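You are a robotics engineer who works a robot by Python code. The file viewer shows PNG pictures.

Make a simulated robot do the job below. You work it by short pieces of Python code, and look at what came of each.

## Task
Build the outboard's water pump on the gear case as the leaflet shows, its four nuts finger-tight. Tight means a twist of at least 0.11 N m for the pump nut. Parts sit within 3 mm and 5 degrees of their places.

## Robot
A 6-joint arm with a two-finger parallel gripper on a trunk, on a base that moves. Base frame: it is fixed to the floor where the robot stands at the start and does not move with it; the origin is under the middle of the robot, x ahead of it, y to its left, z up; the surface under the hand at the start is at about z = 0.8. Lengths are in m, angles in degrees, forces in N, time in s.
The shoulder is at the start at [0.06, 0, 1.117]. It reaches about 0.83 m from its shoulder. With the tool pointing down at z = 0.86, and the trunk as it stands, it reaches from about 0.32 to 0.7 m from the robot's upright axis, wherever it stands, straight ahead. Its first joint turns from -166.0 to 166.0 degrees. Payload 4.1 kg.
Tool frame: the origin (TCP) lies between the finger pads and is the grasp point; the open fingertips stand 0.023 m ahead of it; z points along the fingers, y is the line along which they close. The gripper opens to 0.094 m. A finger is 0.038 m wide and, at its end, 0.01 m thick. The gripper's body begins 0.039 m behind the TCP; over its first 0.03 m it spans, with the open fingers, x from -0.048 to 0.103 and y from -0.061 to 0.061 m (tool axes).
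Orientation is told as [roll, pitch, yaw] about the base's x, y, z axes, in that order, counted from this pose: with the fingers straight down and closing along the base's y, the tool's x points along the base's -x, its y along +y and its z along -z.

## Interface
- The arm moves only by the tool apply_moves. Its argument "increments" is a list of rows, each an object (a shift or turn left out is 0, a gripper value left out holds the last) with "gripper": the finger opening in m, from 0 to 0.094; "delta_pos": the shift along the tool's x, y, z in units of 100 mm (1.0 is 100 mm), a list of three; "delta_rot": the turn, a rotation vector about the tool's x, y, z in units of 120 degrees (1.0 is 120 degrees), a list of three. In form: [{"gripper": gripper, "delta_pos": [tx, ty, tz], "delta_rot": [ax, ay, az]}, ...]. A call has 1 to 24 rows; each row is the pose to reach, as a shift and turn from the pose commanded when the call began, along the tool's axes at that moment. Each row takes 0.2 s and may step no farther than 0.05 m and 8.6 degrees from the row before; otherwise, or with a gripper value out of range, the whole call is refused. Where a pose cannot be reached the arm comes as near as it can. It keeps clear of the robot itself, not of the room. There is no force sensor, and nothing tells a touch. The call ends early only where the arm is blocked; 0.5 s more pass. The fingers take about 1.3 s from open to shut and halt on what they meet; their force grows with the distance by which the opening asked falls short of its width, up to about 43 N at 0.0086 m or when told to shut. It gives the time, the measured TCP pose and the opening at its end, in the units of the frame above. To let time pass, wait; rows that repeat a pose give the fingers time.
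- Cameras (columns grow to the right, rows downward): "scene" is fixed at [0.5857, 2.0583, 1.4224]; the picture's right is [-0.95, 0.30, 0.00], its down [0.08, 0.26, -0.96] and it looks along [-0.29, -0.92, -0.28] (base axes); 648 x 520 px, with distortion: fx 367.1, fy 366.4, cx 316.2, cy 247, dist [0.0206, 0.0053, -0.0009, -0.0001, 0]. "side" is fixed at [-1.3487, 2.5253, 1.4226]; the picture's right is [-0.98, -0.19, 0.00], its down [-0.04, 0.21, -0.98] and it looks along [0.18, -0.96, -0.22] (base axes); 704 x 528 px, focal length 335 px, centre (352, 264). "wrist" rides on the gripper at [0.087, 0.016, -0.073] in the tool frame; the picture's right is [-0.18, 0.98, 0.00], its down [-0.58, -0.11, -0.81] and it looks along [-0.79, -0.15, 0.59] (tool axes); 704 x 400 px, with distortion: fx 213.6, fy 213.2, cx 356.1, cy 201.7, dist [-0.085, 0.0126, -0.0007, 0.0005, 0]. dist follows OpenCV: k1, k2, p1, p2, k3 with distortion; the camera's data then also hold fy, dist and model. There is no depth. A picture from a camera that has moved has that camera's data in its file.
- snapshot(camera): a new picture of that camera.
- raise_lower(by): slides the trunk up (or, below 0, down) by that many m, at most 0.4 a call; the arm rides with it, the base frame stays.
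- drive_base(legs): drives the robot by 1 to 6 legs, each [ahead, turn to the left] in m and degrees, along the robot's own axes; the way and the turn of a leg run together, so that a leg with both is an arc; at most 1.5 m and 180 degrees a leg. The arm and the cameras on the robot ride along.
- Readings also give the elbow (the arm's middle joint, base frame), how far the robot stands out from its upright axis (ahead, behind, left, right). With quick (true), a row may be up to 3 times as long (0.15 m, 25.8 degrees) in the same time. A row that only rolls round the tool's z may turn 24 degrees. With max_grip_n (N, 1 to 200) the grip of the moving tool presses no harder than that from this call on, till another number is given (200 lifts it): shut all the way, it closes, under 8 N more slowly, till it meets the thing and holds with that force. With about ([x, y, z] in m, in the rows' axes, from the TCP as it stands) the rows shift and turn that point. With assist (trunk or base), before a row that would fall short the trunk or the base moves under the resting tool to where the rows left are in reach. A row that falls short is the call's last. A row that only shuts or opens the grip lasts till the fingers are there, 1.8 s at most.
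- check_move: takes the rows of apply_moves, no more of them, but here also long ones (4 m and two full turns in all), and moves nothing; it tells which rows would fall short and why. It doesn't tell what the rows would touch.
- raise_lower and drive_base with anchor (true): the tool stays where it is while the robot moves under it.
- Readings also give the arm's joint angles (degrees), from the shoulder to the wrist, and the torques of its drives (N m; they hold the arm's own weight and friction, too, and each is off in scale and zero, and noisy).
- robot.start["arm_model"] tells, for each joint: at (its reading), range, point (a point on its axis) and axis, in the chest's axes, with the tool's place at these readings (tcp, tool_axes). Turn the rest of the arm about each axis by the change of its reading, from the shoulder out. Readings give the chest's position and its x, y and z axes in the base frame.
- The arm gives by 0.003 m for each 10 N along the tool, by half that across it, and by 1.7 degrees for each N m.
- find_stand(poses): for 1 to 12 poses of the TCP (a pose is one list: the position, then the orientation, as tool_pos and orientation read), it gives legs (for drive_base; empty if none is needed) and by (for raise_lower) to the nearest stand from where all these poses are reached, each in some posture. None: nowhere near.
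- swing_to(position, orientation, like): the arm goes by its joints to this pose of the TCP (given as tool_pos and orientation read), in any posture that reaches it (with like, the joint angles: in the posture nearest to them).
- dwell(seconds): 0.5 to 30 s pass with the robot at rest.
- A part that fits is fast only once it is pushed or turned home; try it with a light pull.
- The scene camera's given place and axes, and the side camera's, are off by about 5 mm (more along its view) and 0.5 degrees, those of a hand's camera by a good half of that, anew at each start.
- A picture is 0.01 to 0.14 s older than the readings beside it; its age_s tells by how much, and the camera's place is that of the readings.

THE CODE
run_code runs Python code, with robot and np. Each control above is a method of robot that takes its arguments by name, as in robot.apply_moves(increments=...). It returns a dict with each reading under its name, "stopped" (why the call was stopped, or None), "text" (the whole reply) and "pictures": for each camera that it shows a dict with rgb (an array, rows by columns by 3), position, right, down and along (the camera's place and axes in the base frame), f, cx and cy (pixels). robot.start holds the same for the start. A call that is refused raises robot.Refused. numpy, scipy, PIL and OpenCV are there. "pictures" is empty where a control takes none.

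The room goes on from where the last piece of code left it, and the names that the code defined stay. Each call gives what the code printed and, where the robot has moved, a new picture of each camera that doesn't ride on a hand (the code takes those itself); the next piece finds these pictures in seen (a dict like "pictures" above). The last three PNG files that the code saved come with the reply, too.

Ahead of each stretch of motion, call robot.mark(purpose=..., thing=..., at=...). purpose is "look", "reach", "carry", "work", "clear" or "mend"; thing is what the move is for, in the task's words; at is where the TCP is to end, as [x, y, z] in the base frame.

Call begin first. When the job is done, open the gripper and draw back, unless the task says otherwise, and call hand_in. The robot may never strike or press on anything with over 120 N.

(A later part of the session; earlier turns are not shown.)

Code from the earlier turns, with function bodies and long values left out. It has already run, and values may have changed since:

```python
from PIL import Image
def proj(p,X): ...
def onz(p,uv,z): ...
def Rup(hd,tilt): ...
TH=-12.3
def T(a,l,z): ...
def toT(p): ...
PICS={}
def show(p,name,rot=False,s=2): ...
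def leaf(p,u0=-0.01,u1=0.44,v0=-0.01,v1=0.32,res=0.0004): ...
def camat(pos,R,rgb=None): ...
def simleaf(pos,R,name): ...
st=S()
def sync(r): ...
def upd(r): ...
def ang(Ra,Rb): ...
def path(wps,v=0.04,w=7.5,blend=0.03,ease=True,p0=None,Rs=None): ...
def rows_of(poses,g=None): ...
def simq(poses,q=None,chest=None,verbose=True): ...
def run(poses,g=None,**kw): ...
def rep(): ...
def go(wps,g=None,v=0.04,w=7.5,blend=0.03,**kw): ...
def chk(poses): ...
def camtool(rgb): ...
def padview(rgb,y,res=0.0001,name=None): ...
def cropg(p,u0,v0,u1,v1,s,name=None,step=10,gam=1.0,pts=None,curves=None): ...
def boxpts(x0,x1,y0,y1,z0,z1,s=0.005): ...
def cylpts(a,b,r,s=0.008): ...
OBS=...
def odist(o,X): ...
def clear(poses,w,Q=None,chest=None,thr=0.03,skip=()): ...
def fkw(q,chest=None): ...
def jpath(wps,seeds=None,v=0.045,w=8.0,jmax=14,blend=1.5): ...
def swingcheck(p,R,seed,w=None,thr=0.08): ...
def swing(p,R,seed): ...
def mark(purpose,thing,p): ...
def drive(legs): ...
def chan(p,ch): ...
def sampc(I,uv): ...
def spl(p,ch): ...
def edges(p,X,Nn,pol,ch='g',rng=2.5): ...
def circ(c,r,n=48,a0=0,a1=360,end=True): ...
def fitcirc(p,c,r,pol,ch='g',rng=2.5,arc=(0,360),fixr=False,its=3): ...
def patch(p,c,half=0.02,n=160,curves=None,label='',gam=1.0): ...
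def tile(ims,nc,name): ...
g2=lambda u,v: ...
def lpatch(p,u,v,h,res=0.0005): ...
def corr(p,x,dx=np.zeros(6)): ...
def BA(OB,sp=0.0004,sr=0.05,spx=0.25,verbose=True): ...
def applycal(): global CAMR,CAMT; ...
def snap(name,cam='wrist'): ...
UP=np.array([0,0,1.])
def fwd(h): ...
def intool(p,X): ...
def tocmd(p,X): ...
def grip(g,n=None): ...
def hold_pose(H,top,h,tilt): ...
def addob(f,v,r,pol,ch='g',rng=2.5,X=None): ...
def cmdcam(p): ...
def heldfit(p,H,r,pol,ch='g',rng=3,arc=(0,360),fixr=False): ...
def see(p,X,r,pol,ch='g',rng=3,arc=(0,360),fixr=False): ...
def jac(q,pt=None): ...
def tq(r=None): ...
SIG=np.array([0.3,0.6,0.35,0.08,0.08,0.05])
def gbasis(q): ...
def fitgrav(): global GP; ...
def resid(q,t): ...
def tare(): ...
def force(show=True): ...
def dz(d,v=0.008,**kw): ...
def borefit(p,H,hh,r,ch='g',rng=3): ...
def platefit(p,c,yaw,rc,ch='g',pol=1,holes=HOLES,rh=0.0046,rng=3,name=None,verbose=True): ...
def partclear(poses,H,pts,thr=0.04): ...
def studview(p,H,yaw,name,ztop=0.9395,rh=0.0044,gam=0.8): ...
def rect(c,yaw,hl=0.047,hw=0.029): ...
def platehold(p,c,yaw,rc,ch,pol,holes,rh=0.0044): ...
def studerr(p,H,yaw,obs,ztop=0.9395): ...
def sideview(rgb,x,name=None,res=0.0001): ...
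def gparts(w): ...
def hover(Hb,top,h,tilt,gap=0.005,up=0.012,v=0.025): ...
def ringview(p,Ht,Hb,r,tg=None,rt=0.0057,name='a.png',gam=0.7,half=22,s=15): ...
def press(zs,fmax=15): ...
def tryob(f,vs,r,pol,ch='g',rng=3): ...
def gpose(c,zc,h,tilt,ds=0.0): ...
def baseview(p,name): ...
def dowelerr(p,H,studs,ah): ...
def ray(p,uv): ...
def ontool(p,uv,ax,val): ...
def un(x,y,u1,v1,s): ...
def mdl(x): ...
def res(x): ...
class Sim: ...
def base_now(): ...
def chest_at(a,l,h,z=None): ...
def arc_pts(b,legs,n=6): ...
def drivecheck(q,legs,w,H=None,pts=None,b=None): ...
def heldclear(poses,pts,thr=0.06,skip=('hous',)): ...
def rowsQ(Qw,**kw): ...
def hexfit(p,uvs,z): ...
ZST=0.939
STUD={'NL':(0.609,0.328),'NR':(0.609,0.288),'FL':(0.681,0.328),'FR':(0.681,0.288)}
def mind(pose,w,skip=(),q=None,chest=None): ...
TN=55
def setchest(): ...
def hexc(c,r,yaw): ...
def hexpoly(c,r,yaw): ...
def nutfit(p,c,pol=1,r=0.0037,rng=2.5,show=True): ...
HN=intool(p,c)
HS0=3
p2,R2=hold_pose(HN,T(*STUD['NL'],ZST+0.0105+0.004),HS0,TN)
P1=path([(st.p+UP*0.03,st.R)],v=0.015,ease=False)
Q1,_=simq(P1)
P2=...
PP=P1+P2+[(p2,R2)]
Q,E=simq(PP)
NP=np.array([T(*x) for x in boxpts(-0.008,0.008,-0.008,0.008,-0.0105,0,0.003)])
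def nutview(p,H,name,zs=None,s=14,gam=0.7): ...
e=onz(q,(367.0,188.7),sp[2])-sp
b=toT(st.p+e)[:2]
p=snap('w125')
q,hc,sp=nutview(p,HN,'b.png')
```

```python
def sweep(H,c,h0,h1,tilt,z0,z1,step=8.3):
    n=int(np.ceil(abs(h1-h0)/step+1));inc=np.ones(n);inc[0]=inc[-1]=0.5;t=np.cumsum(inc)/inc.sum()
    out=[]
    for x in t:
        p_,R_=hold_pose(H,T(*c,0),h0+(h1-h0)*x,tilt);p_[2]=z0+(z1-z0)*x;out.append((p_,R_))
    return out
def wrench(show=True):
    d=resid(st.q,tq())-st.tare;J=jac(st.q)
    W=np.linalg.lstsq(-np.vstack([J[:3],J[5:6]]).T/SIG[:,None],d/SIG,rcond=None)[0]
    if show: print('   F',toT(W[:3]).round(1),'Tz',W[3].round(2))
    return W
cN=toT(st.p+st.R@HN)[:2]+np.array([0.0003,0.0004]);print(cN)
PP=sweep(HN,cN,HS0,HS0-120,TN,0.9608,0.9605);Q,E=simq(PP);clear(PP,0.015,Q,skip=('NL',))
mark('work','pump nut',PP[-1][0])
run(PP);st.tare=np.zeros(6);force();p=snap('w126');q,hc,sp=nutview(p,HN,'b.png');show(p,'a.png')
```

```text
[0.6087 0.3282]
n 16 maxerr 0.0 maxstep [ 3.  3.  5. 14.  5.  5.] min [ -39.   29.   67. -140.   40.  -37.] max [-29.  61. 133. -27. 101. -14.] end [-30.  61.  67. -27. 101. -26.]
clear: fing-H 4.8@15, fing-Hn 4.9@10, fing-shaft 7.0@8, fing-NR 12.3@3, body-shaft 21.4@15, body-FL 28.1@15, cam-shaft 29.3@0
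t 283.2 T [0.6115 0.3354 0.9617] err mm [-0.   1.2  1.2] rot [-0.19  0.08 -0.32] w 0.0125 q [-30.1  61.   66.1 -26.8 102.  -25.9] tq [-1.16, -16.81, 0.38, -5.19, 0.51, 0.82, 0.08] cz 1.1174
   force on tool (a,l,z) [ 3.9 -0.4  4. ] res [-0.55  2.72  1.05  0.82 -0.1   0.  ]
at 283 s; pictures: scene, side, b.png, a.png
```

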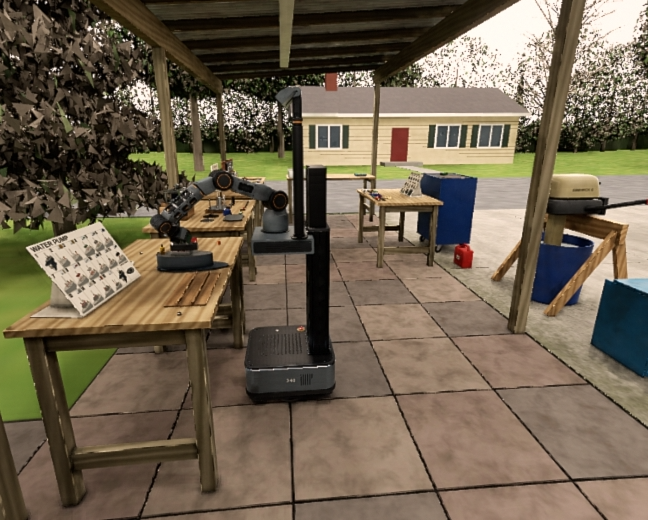

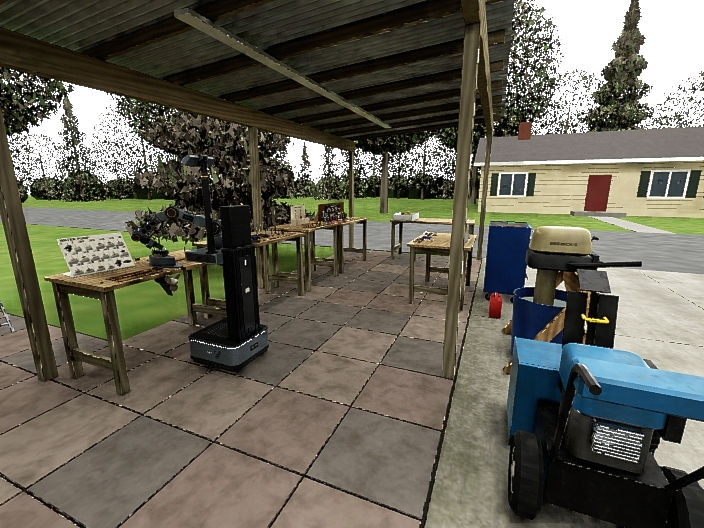

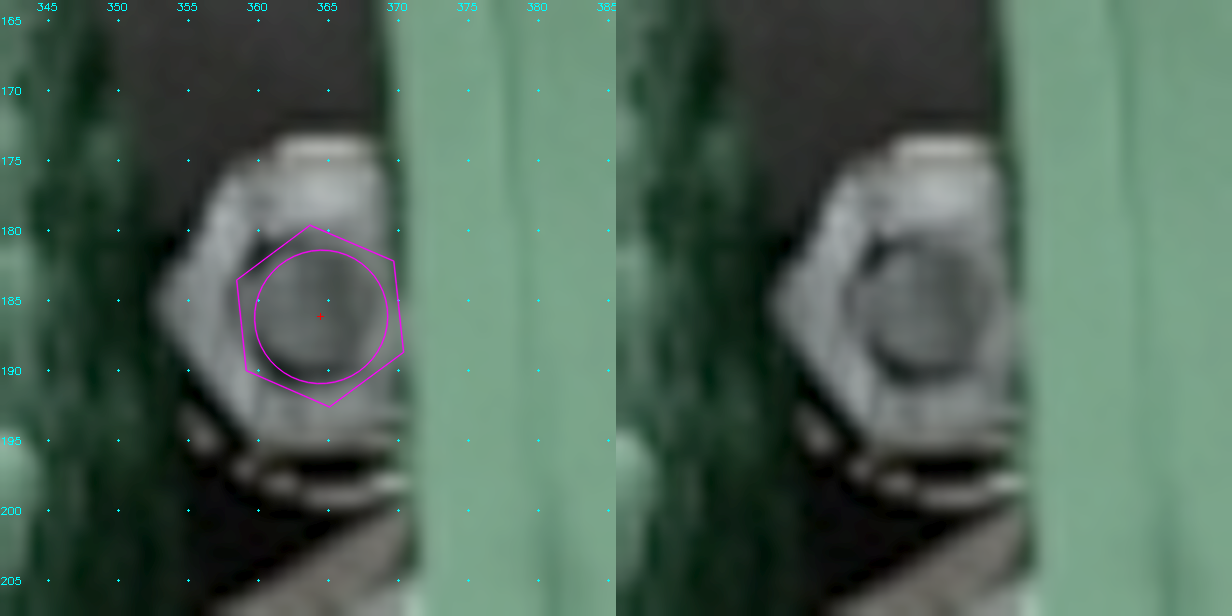

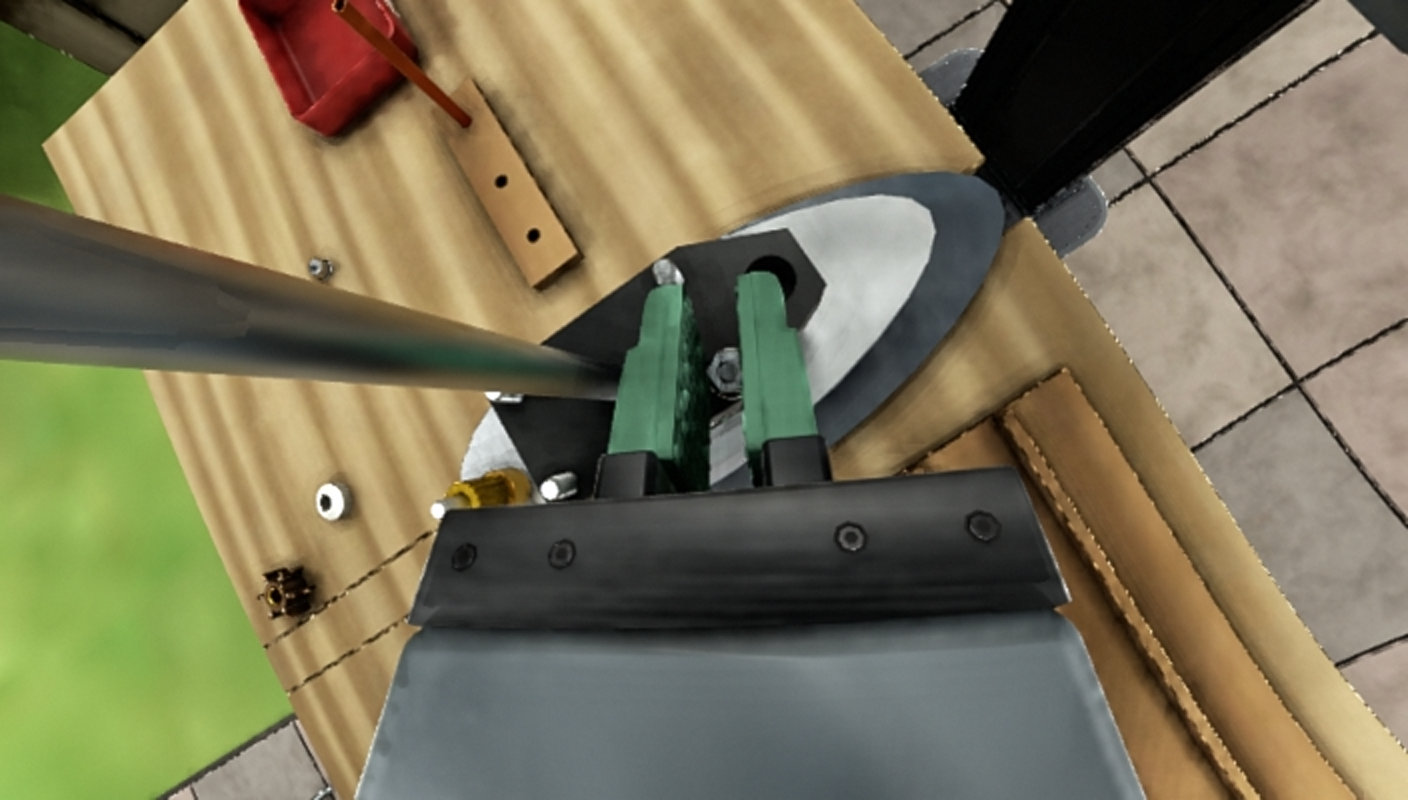

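```python
hN=HS0-120;p0=st.p+T(0.001,0,0.0006);R0_=st.R
def sy(s,y,z=0): return (p0+fwd(hN)*s*1e-3+fwd(hN+90)*y*1e-3+UP*z*1e-3,R0_)
loop=[sy(-4,0),sy(-4,-5.5),sy(10,-5.5),sy(10,5.5),sy(-4,5.5)];clear(loop,0.019,skip=('NL',))
run([sy(0,0),sy(0,0),sy(0,0),sy(-4,-1)],g=0.019);pa=snap('w127')
run([sy(-4,-5.5),sy(-1,-5.5),sy(1.5,-5.5)]);force();pb=snap('w128')
def nutcrop(p,k,s=12,gam=0.7,z=0.940,half=22):
    u,v=np.round(proj(p,T(*STUD[k],z))).astype(int);return cropg(p,u-half,v-half,u+half,v+half,s,step=0,gam=gam)
Image.fromarray(np.hstack([nutcrop(x,'NL') for x in (pa,pb)])).save('b.png')
```

```text
clear: fing-H 5.4@0, fing-Hn 5.4@2, fing-shaft 6.1@3, fing-NR 10.1@3, body-shaft 11.9@3, body-FL 25.5@3, cam-shaft 28.4@3, fing-FL 28.6@4
t 284.2 T [0.6136 0.3385 0.9626] err mm [0.1 0.3 1.5] rot [-0.19  0.08  0.18] w 0.0182 q [-30.3  61.5  65.2 -27.  102.3 -26.2] tq [-0.65, -19.24, 0.43, -6.19, -0.36, 0.94, 0.07] cz 1.1174
t 285.1 T [0.6102 0.3357 0.9619] err mm [3.2 0.4 0.8] rot [-0.29 -0.35  0.36] w 0.0192 q [-30.5  60.   67.9 -27.  100.8 -25.3] tq [-1.67, -17.32, 0.32, -3.81, 0.87, 1.53, 0.01] cz 1.1179
   force on tool (a,l,z) [8.5 0.3 2.5] res [-1.06  2.06  2.38  1.18  0.62 -0.07]
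at 285 s; pictures: scene, side, b.png
```

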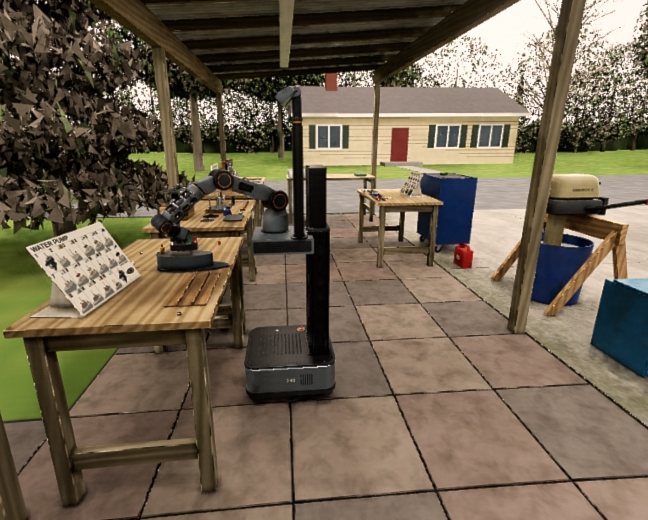

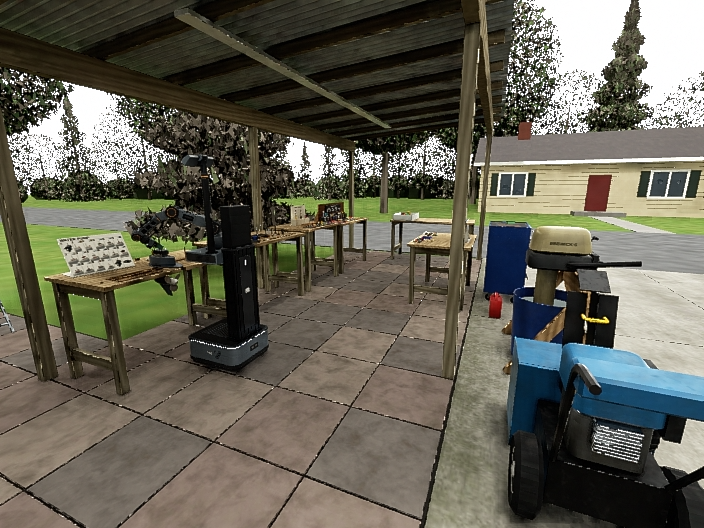

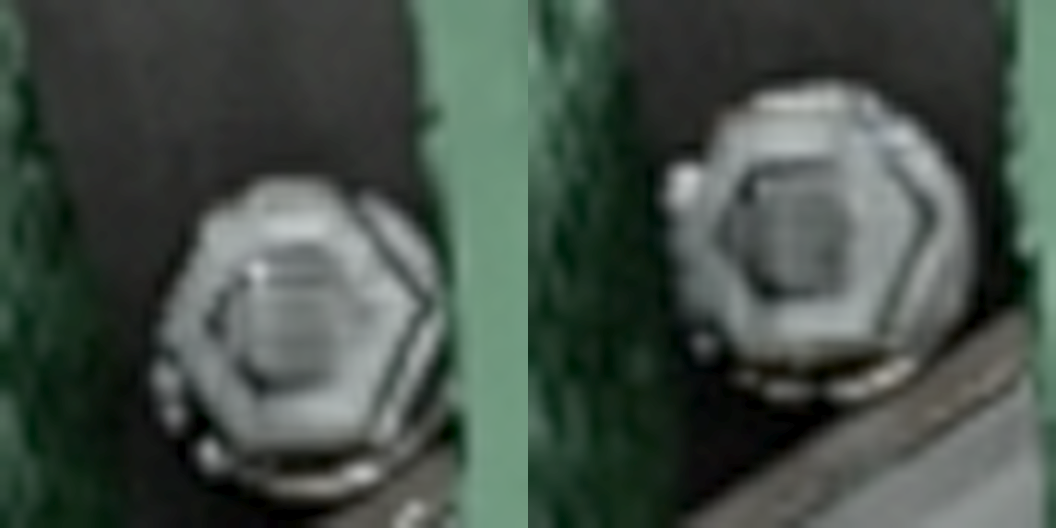

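```python
run([sy(3.5,-5.5),sy(5.5,-5.5)]);F=force();print('along',F[:2]@toT(fwd(hN))[:2],'left',F[:2]@toT(fwd(hN+90))[:2]);pc=snap('w129')
Image.fromarray(np.hstack([nutcrop(x,'NL',half=26,s=10) for x in (pb,pc)])).save('b.png')
```

```text
t 285.9 T [0.6059 0.3315 0.9619] err mm [ 0.7 -0.2  0.8] rot [-0.29 -0.35  0.26] w 0.0192 q [-30.2  59.3  69.4 -27.1 100.2 -25.1] tq [-2.12, -18.12, 0.44, -4.22, 0.93, 1.74, -0.01] cz 1.1178
   force on tool (a,l,z) [ 8.7 -0.9  0.6] res [-1.51  1.12  1.91  1.24  0.82 -0.09]
along -3.1665069341996395 left 8.13339398038851
at 286 s; pictures: scene, side, b.png
```

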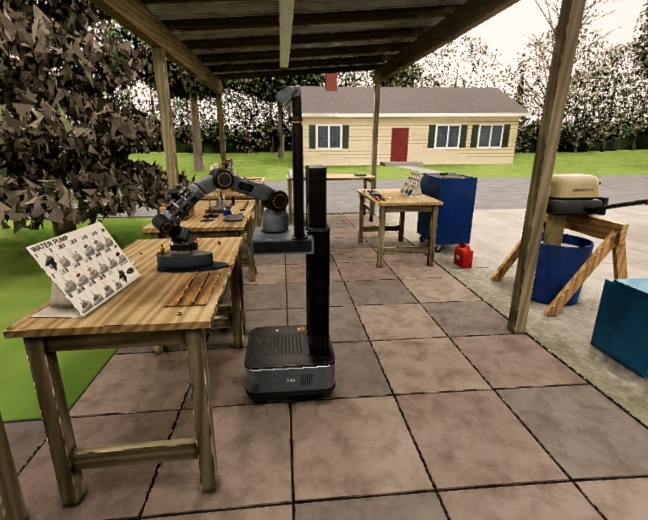

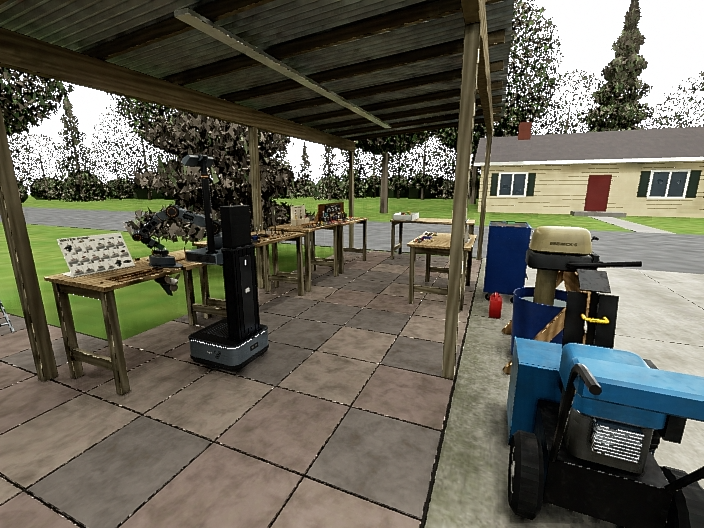

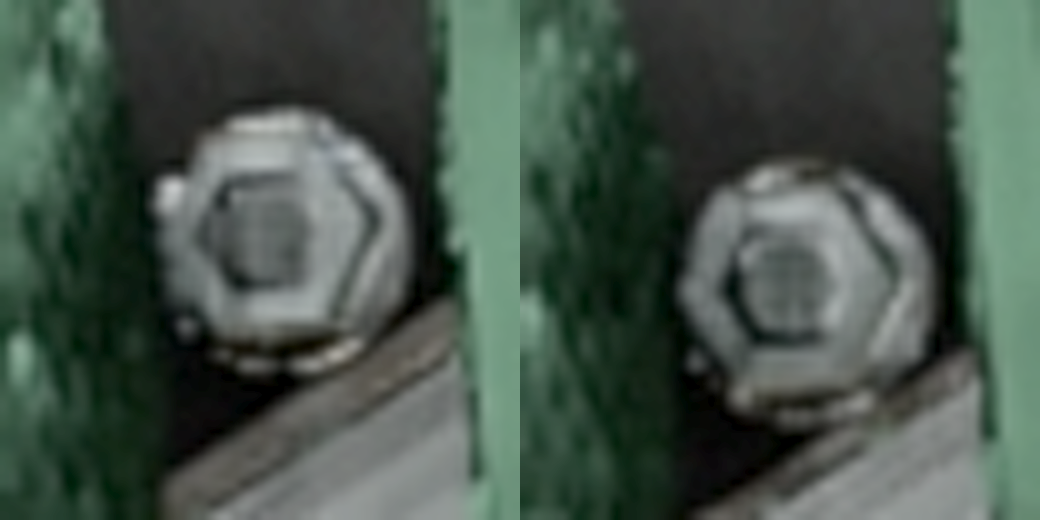

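```python
def ratchet(k,c,h_from,h0,h1,z,n=20,tilt=TN,H=None,wopen=0.022,first=None,check=False):
    """open, swing back to h0, grip, turn to h1"""
    H=HN0 if H is None else H
    back=sweep(H,c,h_from,h0,tilt,z+0.0008,z+0.0008);turn=sweep(H,c,h0,h1,tilt,z,z-0.0004)
    if check:
        Q,E=simq(back+turn);clear(back+turn,wopen,Q,skip=(k,));return
    pre=first or [(st.p,st.R)]
    run(pre+back+[back[-1]],g=[wopen]*(len(pre)+len(back))+[0.0],max_grip_n=n)
    w0=st.w;force()
    run(turn);F=force()
    p=snap('n%d'%len(PICS));print('   w',w0,'->',st.w,'J7',resid(st.q,tq())[5].round(2))
    return p
def handcrop(p,H=None,s=12,gam=0.7):
    H=HN0 if H is None else H
    q=cmdcam(p);hc=p['cp']+p['cR']@H;u,v=np.round(proj(q,hc)).astype(int);hd=np.degrees(np.arctan2(*toT(p['cR'][:,2])[1::-1]))
    return cropg(q,u-20,v-20,u+20,v+20,s,step=0,gam=gam,curves=[hexpoly(hc,0.0085,hd+30)])
HN0=HN.copy();HN0[1]=0
cN=np.array([0.6092,0.3283])
ratchet('NL',cN,-117,3,-127,0.9605,check=True)
mark('work','pump nut',hold_pose(HN0,T(*cN,0.938),-127,TN)[0])
pc_=hold_pose(HN0,T(*cN,0),-117,TN);pc_[0][2]=0.9613
p=ratchet('NL',cN,-117,3,-127,0.9605,first=[sy(5.5,-1),pc_])
Image.fromarray(handcrop(p)).save('b.png')
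r=robot.check_move(increments=[dict(delta_pos=[0,0,0])]);print(r.keys())
```

```text
n 33 maxerr 0.0 maxstep [ 3.  3.  5. 15.  5.  5.] min [ -39.   29.   61. -147.   40.  -37.] max [-28.  64. 134. -21. 106. -11.] end [-28.  64.  61. -21. 106. -21.]
clear: fing-shaft 4.0@25, fing-H 4.4@32, fing-Hn 4.6@26, fing-NR 9.3@18, body-shaft 14.6@32, body-FL 24.5@32, cam-shaft 27.7@15
t 291.3 T [0.6021 0.3286 0.9617] err mm [-0.5  0.7  0.4] rot [0.07 0.09 0.08] w 0.0125 q [ -27.6   28.8  133.7 -147.5   39.5  -11.3] tq [-0.37, -11.15, 0.35, -4.29, 0.31, 0.91, 0.03] cz 1.1179
   force on tool (a,l,z) [-0.4  1.4  1.2] res [ 0.24  0.95  0.18  0.3  -0.09 -0.05]
t 295.2 T [0.6116 0.3344 0.9613] err mm [-1.6  0.8  1.2] rot [-0.    0.26  0.05] w 0.0123 q [-27.8  63.5  61.2 -21.2 106.7 -21.4] tq [-1.78, -17.88, 0.44, -5.93, 0.71, 0.36, 0.09] cz 1.1183
   force on tool (a,l,z) [ 1.7 -3.3  4.9] res [-1.17  2.01  0.41  0.94 -0.59  0.01]
   w 0.0125 -> 0.0123 J7 0.01
dict_keys(['stopped', 'text', 'every row is in reach', 'pictures'])
at 295 s; pictures: scene, side, b.png
```

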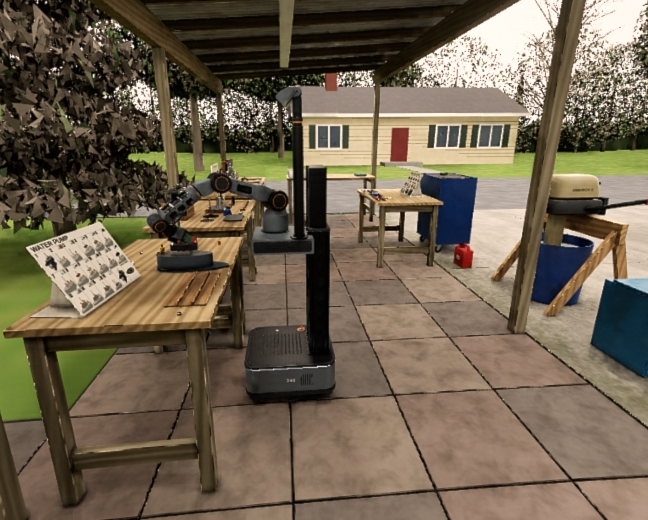

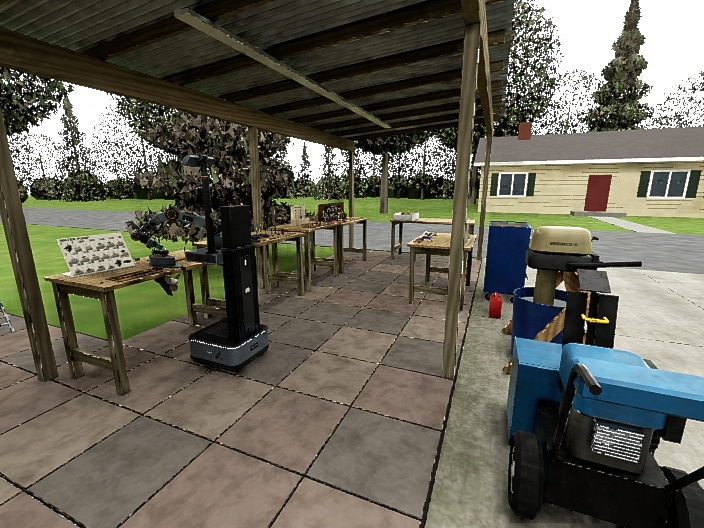

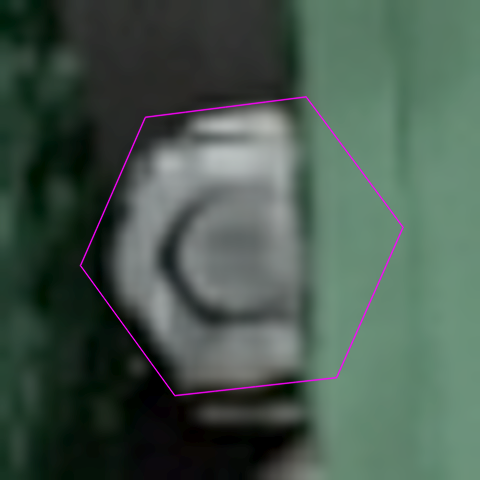

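```python
def ratchet(k,c,h_from,h0,h1,z,n=20,tilt=TN,H=None,wopen=0.022,first=None,dzt=0.0):
    H=HN0 if H is None else H
    back=sweep(H,c,h_from,h0,tilt,z+0.0005,z+0.0005);turn=sweep(H,c,h0,h1,tilt,z,z+dzt)
    pre=first or [(st.p,st.R)]
    run(pre+back+[back[-1]],g=[wopen]*(len(pre)+len(back))+[0.0],max_grip_n=n)
    w0=st.w;force();pa=snap('n%d'%len(PICS))
    run(turn);F=force()
    p=snap('n%d'%len(PICS));print('   w',w0,'->',st.w,'J7',resid(st.q,tq())[5].round(2))
    return pa,p
ims=[];hf=-127
for h0,h1 in [(-7,-117),(3,-127)]:
    pa,p=ratchet('NL',cN,hf,h0,h1,0.9603);hf=h1;ims.append(np.vstack([handcrop(pa),handcrop(p)]))
    if st.w>0.0129: break
Image.fromarray(np.hstack(ims)).save('b.png')
```

```text
t 300.9 T [0.6027 0.3285 0.9621] err mm [ 0.1 -0.6  1.3] rot [ 0.13 -0.15  0.05] w 0.0124 q [ -31.7   30.1  131.  -129.2   41.5  -17.7] tq [-0.85, -10.63, 0.44, -3.63, -0.1, 0.64, 0.13] cz 1.1183
   force on tool (a,l,z) [ 0.2 -0.4  2.5] res [-0.24  1.82  0.88 -0.03 -0.33  0.05]
t 304.3 T [0.6124 0.3346 0.9607] err mm [0.2 0.5 0.4] rot [ 0.15 -0.13  0.1 ] w 0.0123 q [-30.   60.7  66.6 -26.9 101.3 -26.2] tq [-0.34, -17.95, 0.44, -6.23, -0.25, 0.44, 0.13] cz 1.1184
   force on tool (a,l,z) [-1.   0.1  2.9] res [ 0.27  1.55  0.    0.06 -0.47  0.05]
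   w 0.0124 -> 0.0123 J7 0.05
t 310.0 T [0.602  0.3281 0.9611] err mm [-0.6  0.1  0.3] rot [-0.11  0.02  0.04] w 0.0124 q [ -27.8   29.   133.6 -147.    39.7  -11.6] tq [-0.73, -11.98, 0.46, -4.46, -0.01, 0.9, 0.06] cz 1.1183
   force on tool (a,l,z) [-0.3 -0.3  0.7] res [-0.12  0.16 -0.01 -0.02 -0.1  -0.02]
t 313.8 T [0.6123 0.3344 0.9601] err mm [-0.9  0.9 -0.2] rot [-0.    0.26  0.05] w 0.0123 q [-27.7  63.5  61.4 -21.2 106.5 -21.4] tq [0.52, -19.56, 0.41, -6.47, -0.49, 1.31, 0.05] cz 1.1183
   force on tool (a,l,z) [ 0.7  2.5 -1.2] res [ 1.13  0.32 -0.15 -0.26  0.36 -0.03]
   w 0.0124 -> 0.0123 J7 -0.03
at 314 s; pictures: scene, side, b.png
```

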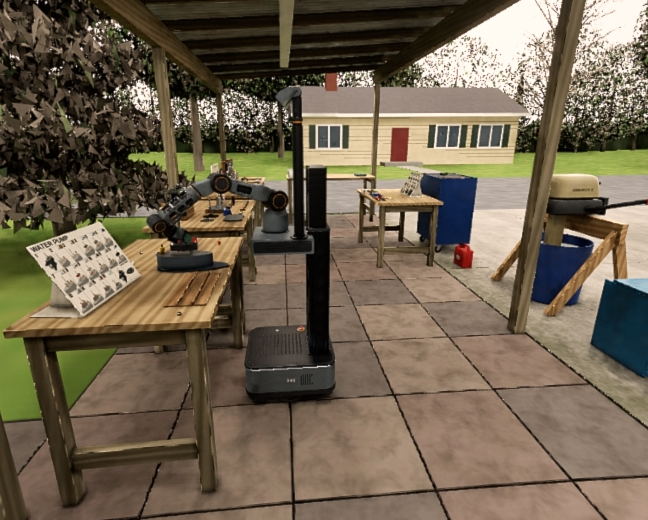

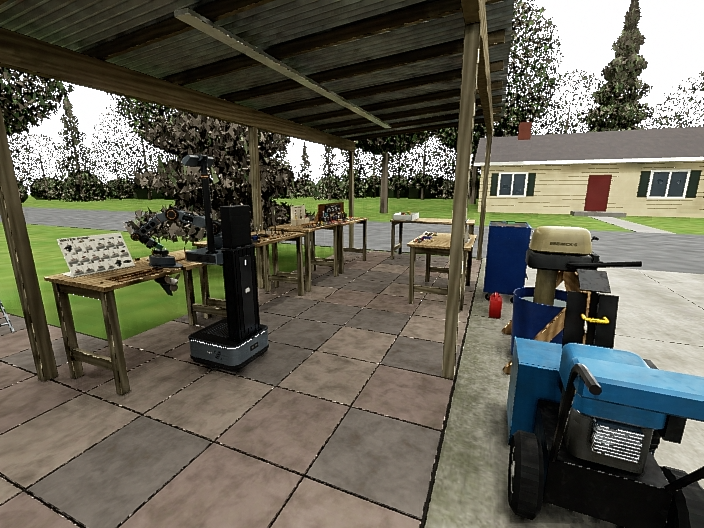

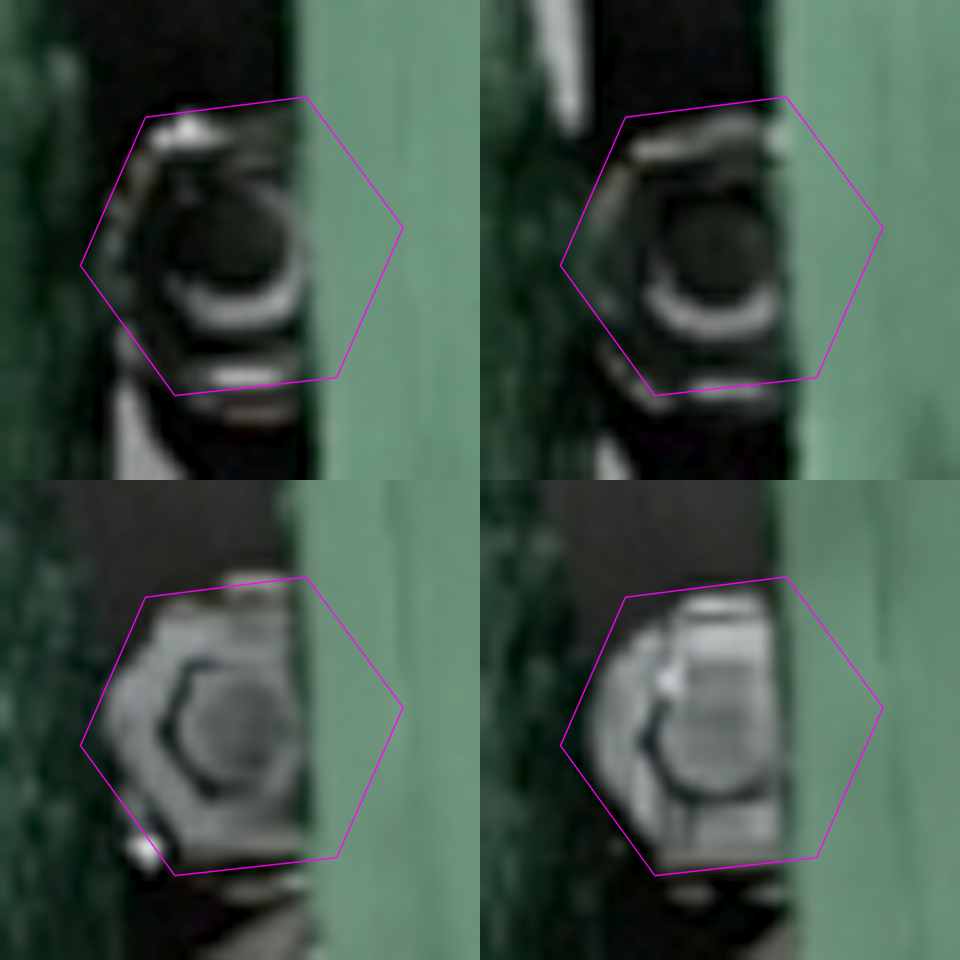

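```python
ims=[]
for h0,h1 in [(-7,-117),(3,-127)]:
    pa,p=ratchet('NL',cN,hf,h0,h1,0.9598,dzt=-0.0003);hf=h1;ims.append(np.vstack([handcrop(pa),handcrop(p)]))
    if st.w>0.0128: break
Image.fromarray(np.hstack(ims)).save('b.png')
```

```text
t 319.5 T [0.603  0.3291 0.9611] err mm [0.4 0.  0.8] rot [-0.13  0.15 -0.05] w 0.0125 q [ -31.7   30.2  130.8 -129.    41.3  -18.1] tq [-0.73, -12.01, 0.41, -4.34, -0.21, 0.89, 0.13] cz 1.1183
   force on tool (a,l,z) [-0.5 -0.6  0.8] res [-0.12  0.47  0.18 -0.14 -0.08  0.05]
t 322.9 T [0.6115 0.3336 0.9604] err mm [-0.7 -0.6  0.9] rot [0.06 0.39 0.21] w 0.012 q [-30.   61.1  66.3 -26.9 101.7 -26.4] tq [-0.18, -19.36, 0.48, -7.18, -0.41, 0.49, 0.09] cz 1.1183
   force on tool (a,l,z) [-2.5 -0.7  1. ] res [ 0.43  0.17 -0.96 -0.1  -0.43  0.01]
   w 0.0125 -> 0.012 J7 0.01
t 328.6 T [0.6016 0.3276 0.96  ] err mm [-1.  -0.4 -0.3] rot [ 0.02  0.1  -0.1 ] w 0.0121 q [ -27.8   29.   133.6 -146.9   39.6  -11.6] tq [-0.87, -12.04, 0.47, -4.43, -0.1, 0.91, 0.1] cz 1.1183
   force on tool (a,l,z) [-0.  -0.8  0.5] res [-0.26  0.09  0.02 -0.11 -0.09  0.02]
t 332.4 T [0.6126 0.3338 0.9592] err mm [-0.6  0.2 -0.3] rot [ 0.15  0.26 -0.01] w 0.012 q [-27.7  63.6  61.2 -21.1 106.5 -21.5] tq [-0.32, -20.07, 0.4, -6.9, -0.4, 0.78, 0.14] cz 1.1183
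   force on tool (a,l,z) [-1.8 -0.1 -0.2] res [ 0.29 -0.18 -0.57 -0.17 -0.17  0.06]
   w 0.0121 -> 0.012 J7 0.06
at 332 s; pictures: scene, side, b.png
```

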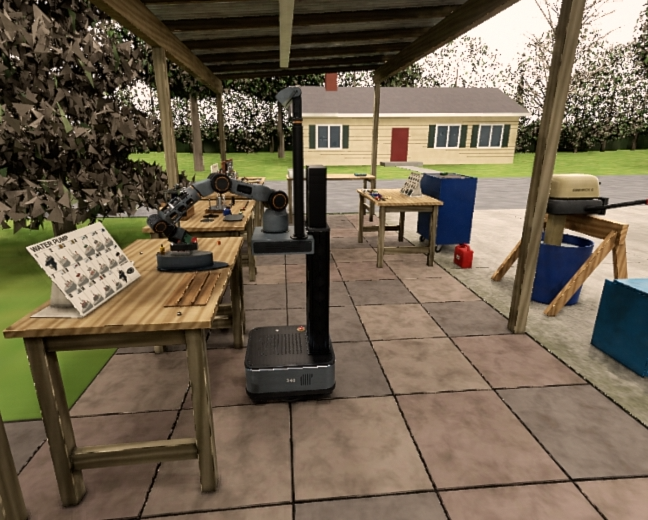

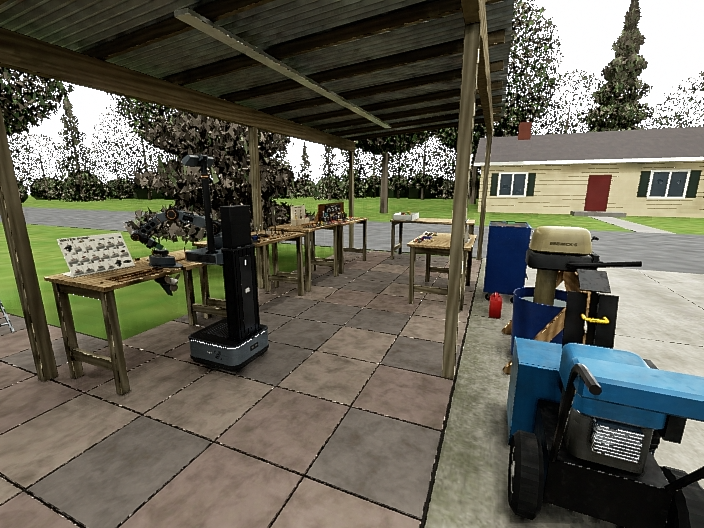

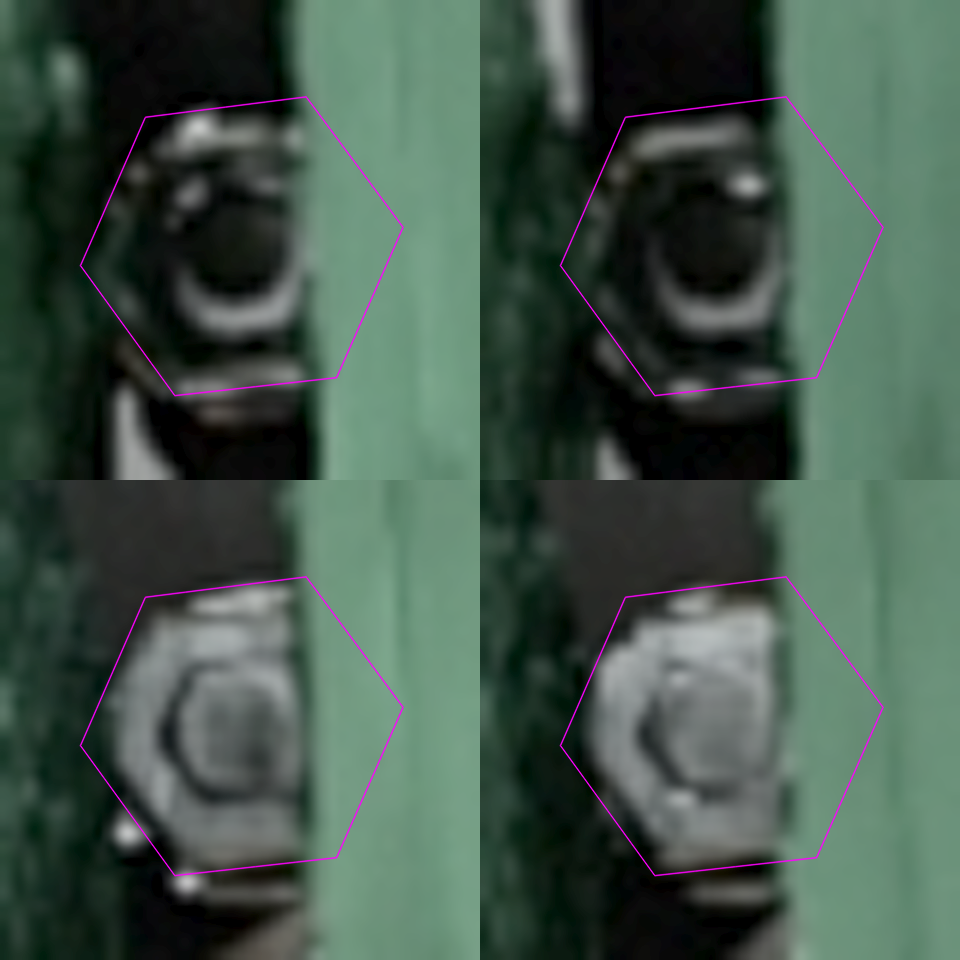

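```python
ims=[]
for h0,h1 in [(-7,-117)]:
    pa,p=ratchet('NL',cN,hf,h0,h1,0.9592,dzt=-0.0003);hf=h1;ims.append(np.hstack([handcrop(pa),handcrop(p)]))
Image.fromarray(np.hstack(ims)).save('b.png')
```

```text
t 337.8 T [0.6023 0.3286 0.9601] err mm [-0.3 -0.5  0.4] rot [ 0.1   0.28 -0.  ] w 0.0121 q [ -31.6   30.2  130.8 -128.9   41.1  -18.1] tq [-0.81, -12.39, 0.47, -4.56, -0.08, 0.81, 0.04] cz 1.1183
   force on tool (a,l,z) [-0.1 -0.5  0.8] res [-0.2   0.09 -0.04 -0.01 -0.15 -0.04]
t 341.2 T [0.6131 0.335  0.9588] err mm [ 0.9  0.8 -0.1] rot [-0.01  0.3   0.17] w 0.012 q [-30.   61.1  66.3 -27.  101.7 -26.3] tq [-0.24, -19.47, 0.44, -6.62, -0.55, 0.59, 0.1] cz 1.1182
   force on tool (a,l,z) [-2.2  0.1  0.7] res [ 0.37  0.06 -0.4  -0.24 -0.33  0.02]
   w 0.0121 -> 0.012 J7 0.02
at 341 s; pictures: scene, side, b.png
```

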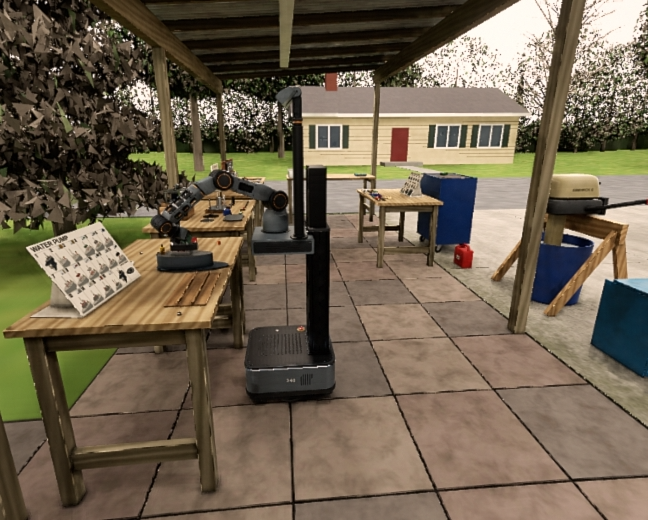

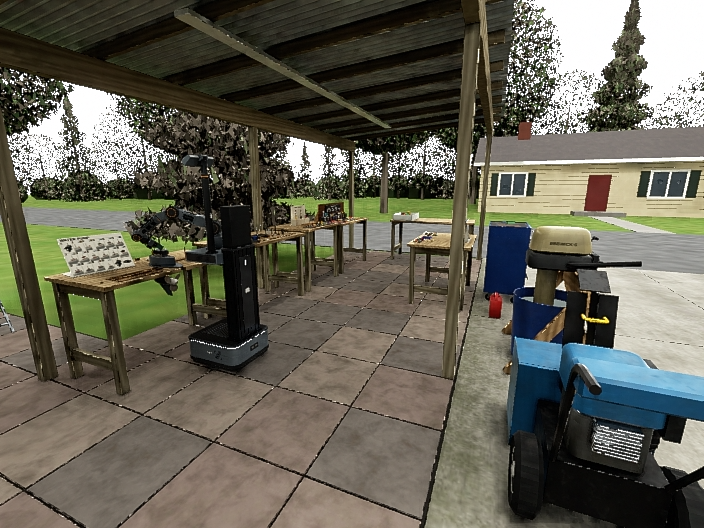

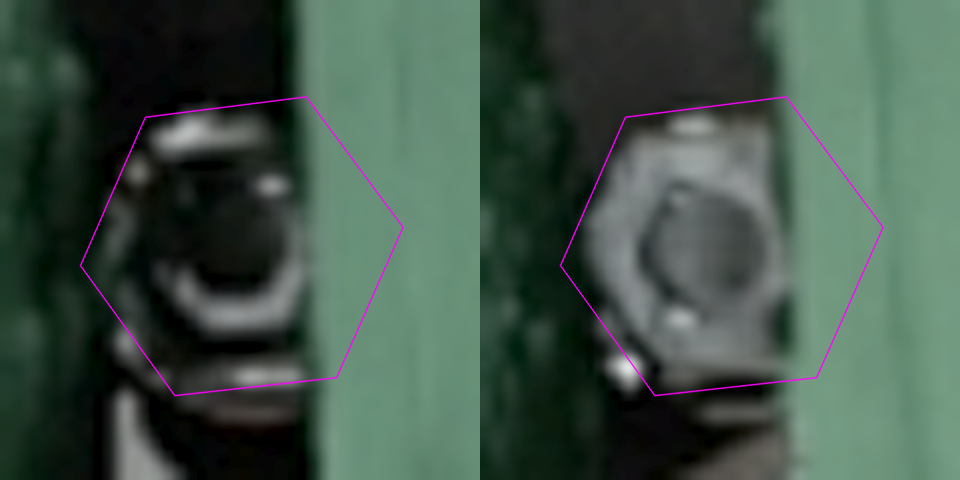

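```python
ims=[]
for h0,h1 in [(3,-127),(-7,-117)]:
    pa,p=ratchet('NL',cN,hf,h0,h1,0.9589,dzt=-0.0003);hf=h1;ims.append(np.vstack([handcrop(pa),handcrop(p)]))
    if st.w>0.0125: break
Image.fromarray(np.hstack(ims)).save('b.png')
```

```text
t 346.9 T [0.6025 0.3277 0.9599] err mm [-0.1 -0.3  0.5] rot [-0.04  0.11  0.12] w 0.0123 q [ -27.7   29.3  133.5 -147.4   39.8  -11.3] tq [-0.84, -11.99, 0.44, -4.41, 0.04, 0.96, 0.05] cz 1.1183
   force on tool (a,l,z) [ 0.3 -0.1  0.1] res [-0.23  0.19  0.02  0.03 -0.04 -0.03]
t 350.7 T [0.6123 0.3322 0.9594] err mm [-0.9 -1.4  0.8] rot [ 0.02 -0.11 -0.02] w 0.0122 q [-27.7  63.6  61.4 -21.1 106.2 -21.1] tq [-1.06, -20.35, 0.46, -6.21, -0.28, 0.75, 0.14] cz 1.1183
   force on tool (a,l,z) [-1.1 -0.8  0.3] res [-0.45 -0.47  0.11 -0.05 -0.2   0.06]
   w 0.0123 -> 0.0122 J7 0.06
t 356.4 T [0.6024 0.3299 0.9585] err mm [-0.2  0.8 -0.9] rot [0.01 0.21 0.12] w 0.0123 q [ -31.7   30.3  130.9 -129.2   41.4  -17.8] tq [-0.73, -12.44, 0.3, -4.46, -0.15, 0.81, 0.12] cz 1.1183
   force on tool (a,l,z) [-0.4 -0.7  1. ] res [-0.12  0.04  0.04 -0.08 -0.16  0.04]
t 359.8 T [0.6125 0.3339 0.9595] err mm [ 0.3 -0.3  0.9] rot [ 0.23 -0.04  0.14] w 0.0122 q [-30.   60.9  66.6 -26.9 101.2 -26.2] tq [0.52, -19.29, 0.39, -5.74, -0.66, 0.98, 0.15] cz 1.1183
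   force on tool (a,l,z) [-0.3  2.7  0.2] res [ 1.13  0.21  0.48 -0.35  0.07  0.07]
   w 0.0123 -> 0.0122 J7 0.07
at 360 s; pictures: scene, side, b.png
```

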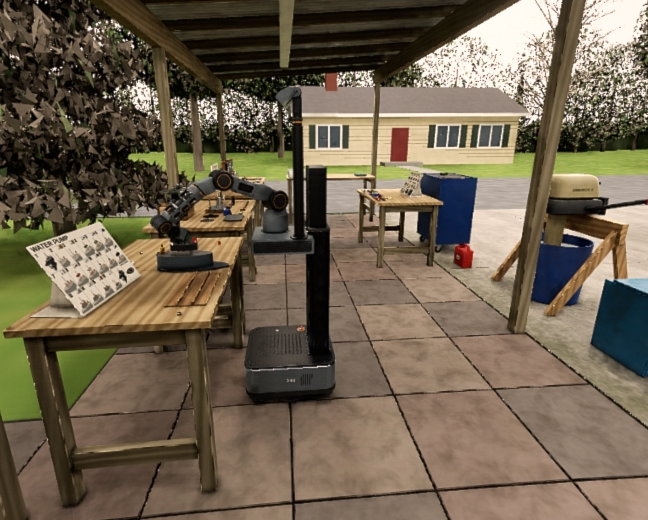

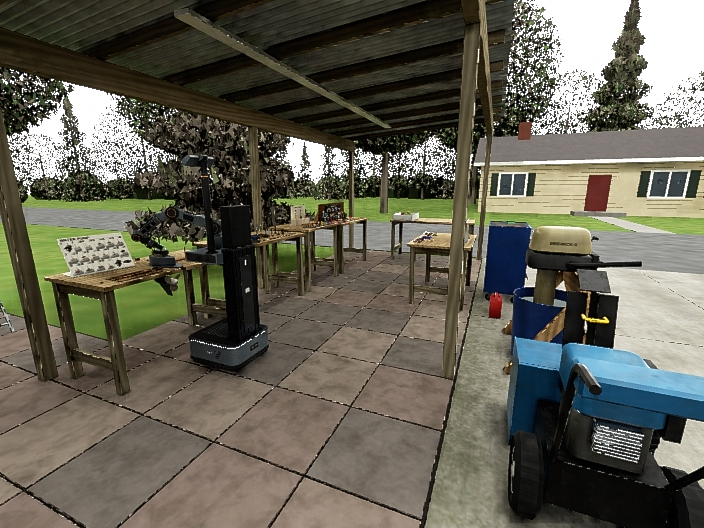

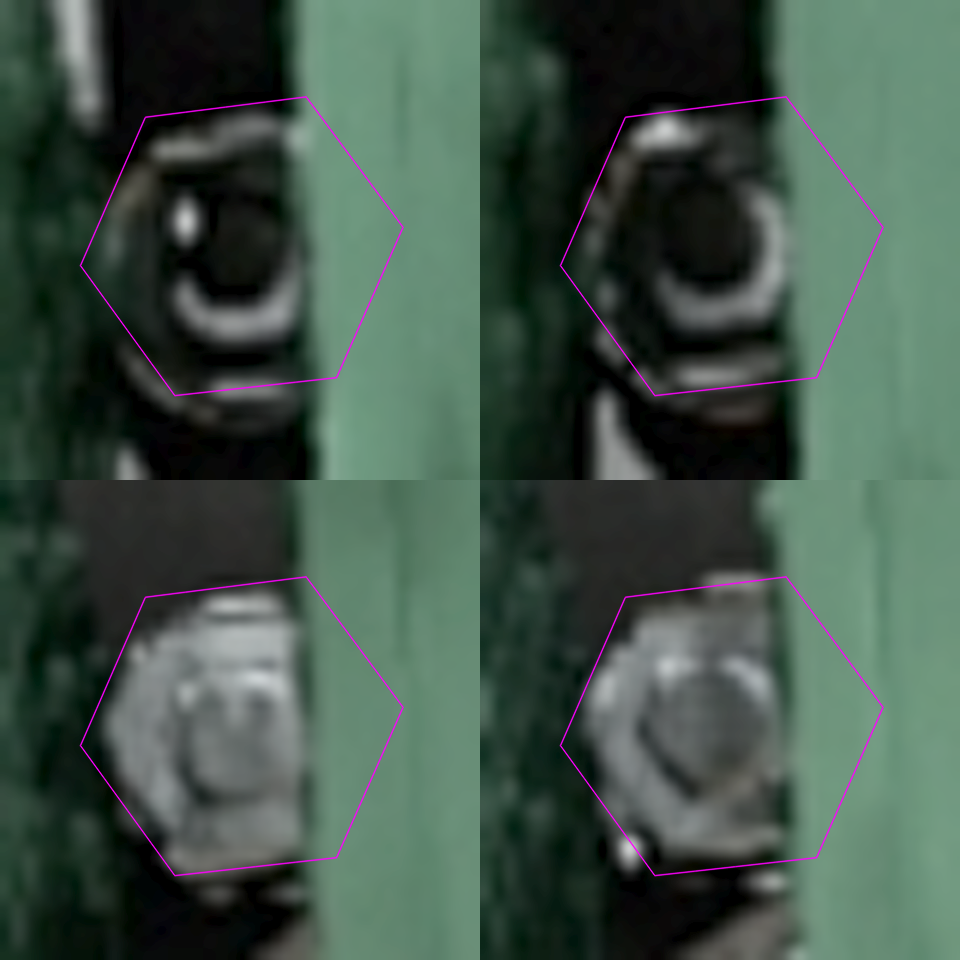

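```python
z0=st.p[2];pz=st.p.copy();pz[2]=z0+0.003
mark('work','pump nut',pz)
run([(pz,st.R)]);F=force();p=snap('w130')
Image.fromarray(np.hstack([handcrop(PICS[k]) for k in list(PICS)[-2:]])).save('b.png')
```

```text
t 360.2 T [0.6124 0.3338 0.9595] err mm [ 0.3 -0.3 -2.1] rot [ 0.27 -0.14  0.22] w 0.0122 q [-30.   60.6  67.1 -26.9 100.9 -26.1] tq [0.88, -23.87, 0.46, -7.21, -1.23, 2.31, 0.11] cz 1.1175
   force on tool (a,l,z) [ 0.2  3.3 -9.5] res [ 1.49 -4.41 -1.   -0.92  1.4   0.03]
at 360 s; pictures: scene, side, b.png
```

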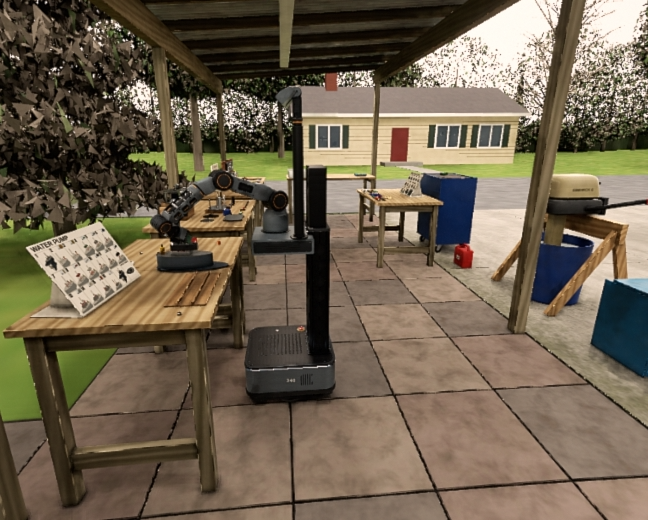

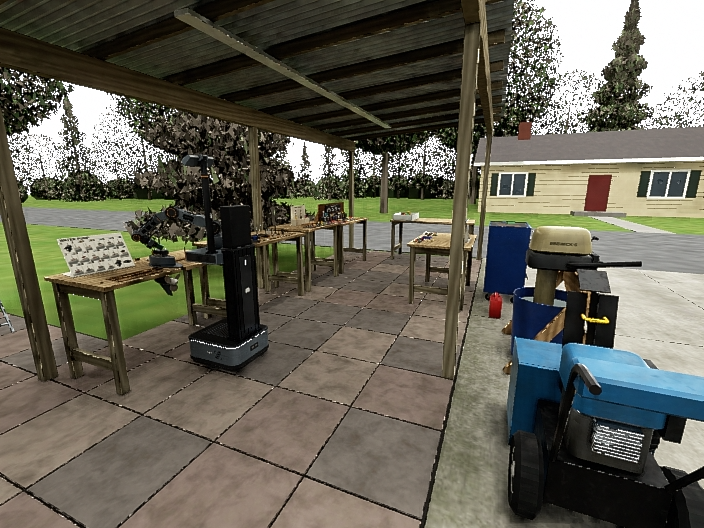

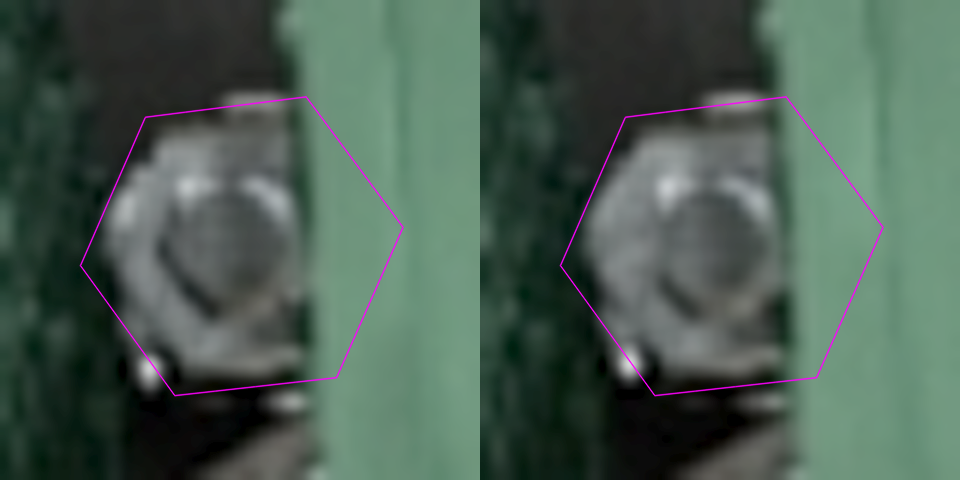

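```python
pz=st.p.copy();pz[2]=0.9591
pa,p=ratchet('NL',cN,hf,3,-127,0.9586,dzt=-0.0002,first=[(pz,st.R),(pz,st.R),(pz,st.R)]);hf=-127
Image.fromarray(np.hstack([handcrop(pa),handcrop(p)])).save('b.png')
```

```text
t 365.9 T [0.6033 0.3277 0.9604] err mm [ 0.7 -0.3  1.3] rot [0.02 0.1  0.3 ] w 0.0123 q [ -27.5   29.2  133.6 -148.    39.5  -11. ] tq [0.95, -12.11, 0.38, -3.53, 0.29, 1.03, 0.11] cz 1.1177
   force on tool (a,l,z) [0.3 3.2 0.1] res [1.56 0.05 0.9  0.28 0.03 0.03]
t 369.8 T [0.6125 0.3333 0.9582] err mm [-0.6 -0.2 -0.2] rot [ 0.09  0.34 -0.31] w 0.0122 q [-27.6  63.9  61.  -21.  106.6 -21.3] tq [-1.0, -18.54, 0.48, -6.93, 0.05, 0.26, 0.01] cz 1.1167
   force on tool (a,l,z) [-1.9 -2.2  3.1] res [-0.39  1.37 -0.61  0.28 -0.69 -0.07]
   w 0.0123 -> 0.0122 J7 -0.07
at 370 s; pictures: scene, side, b.png
```

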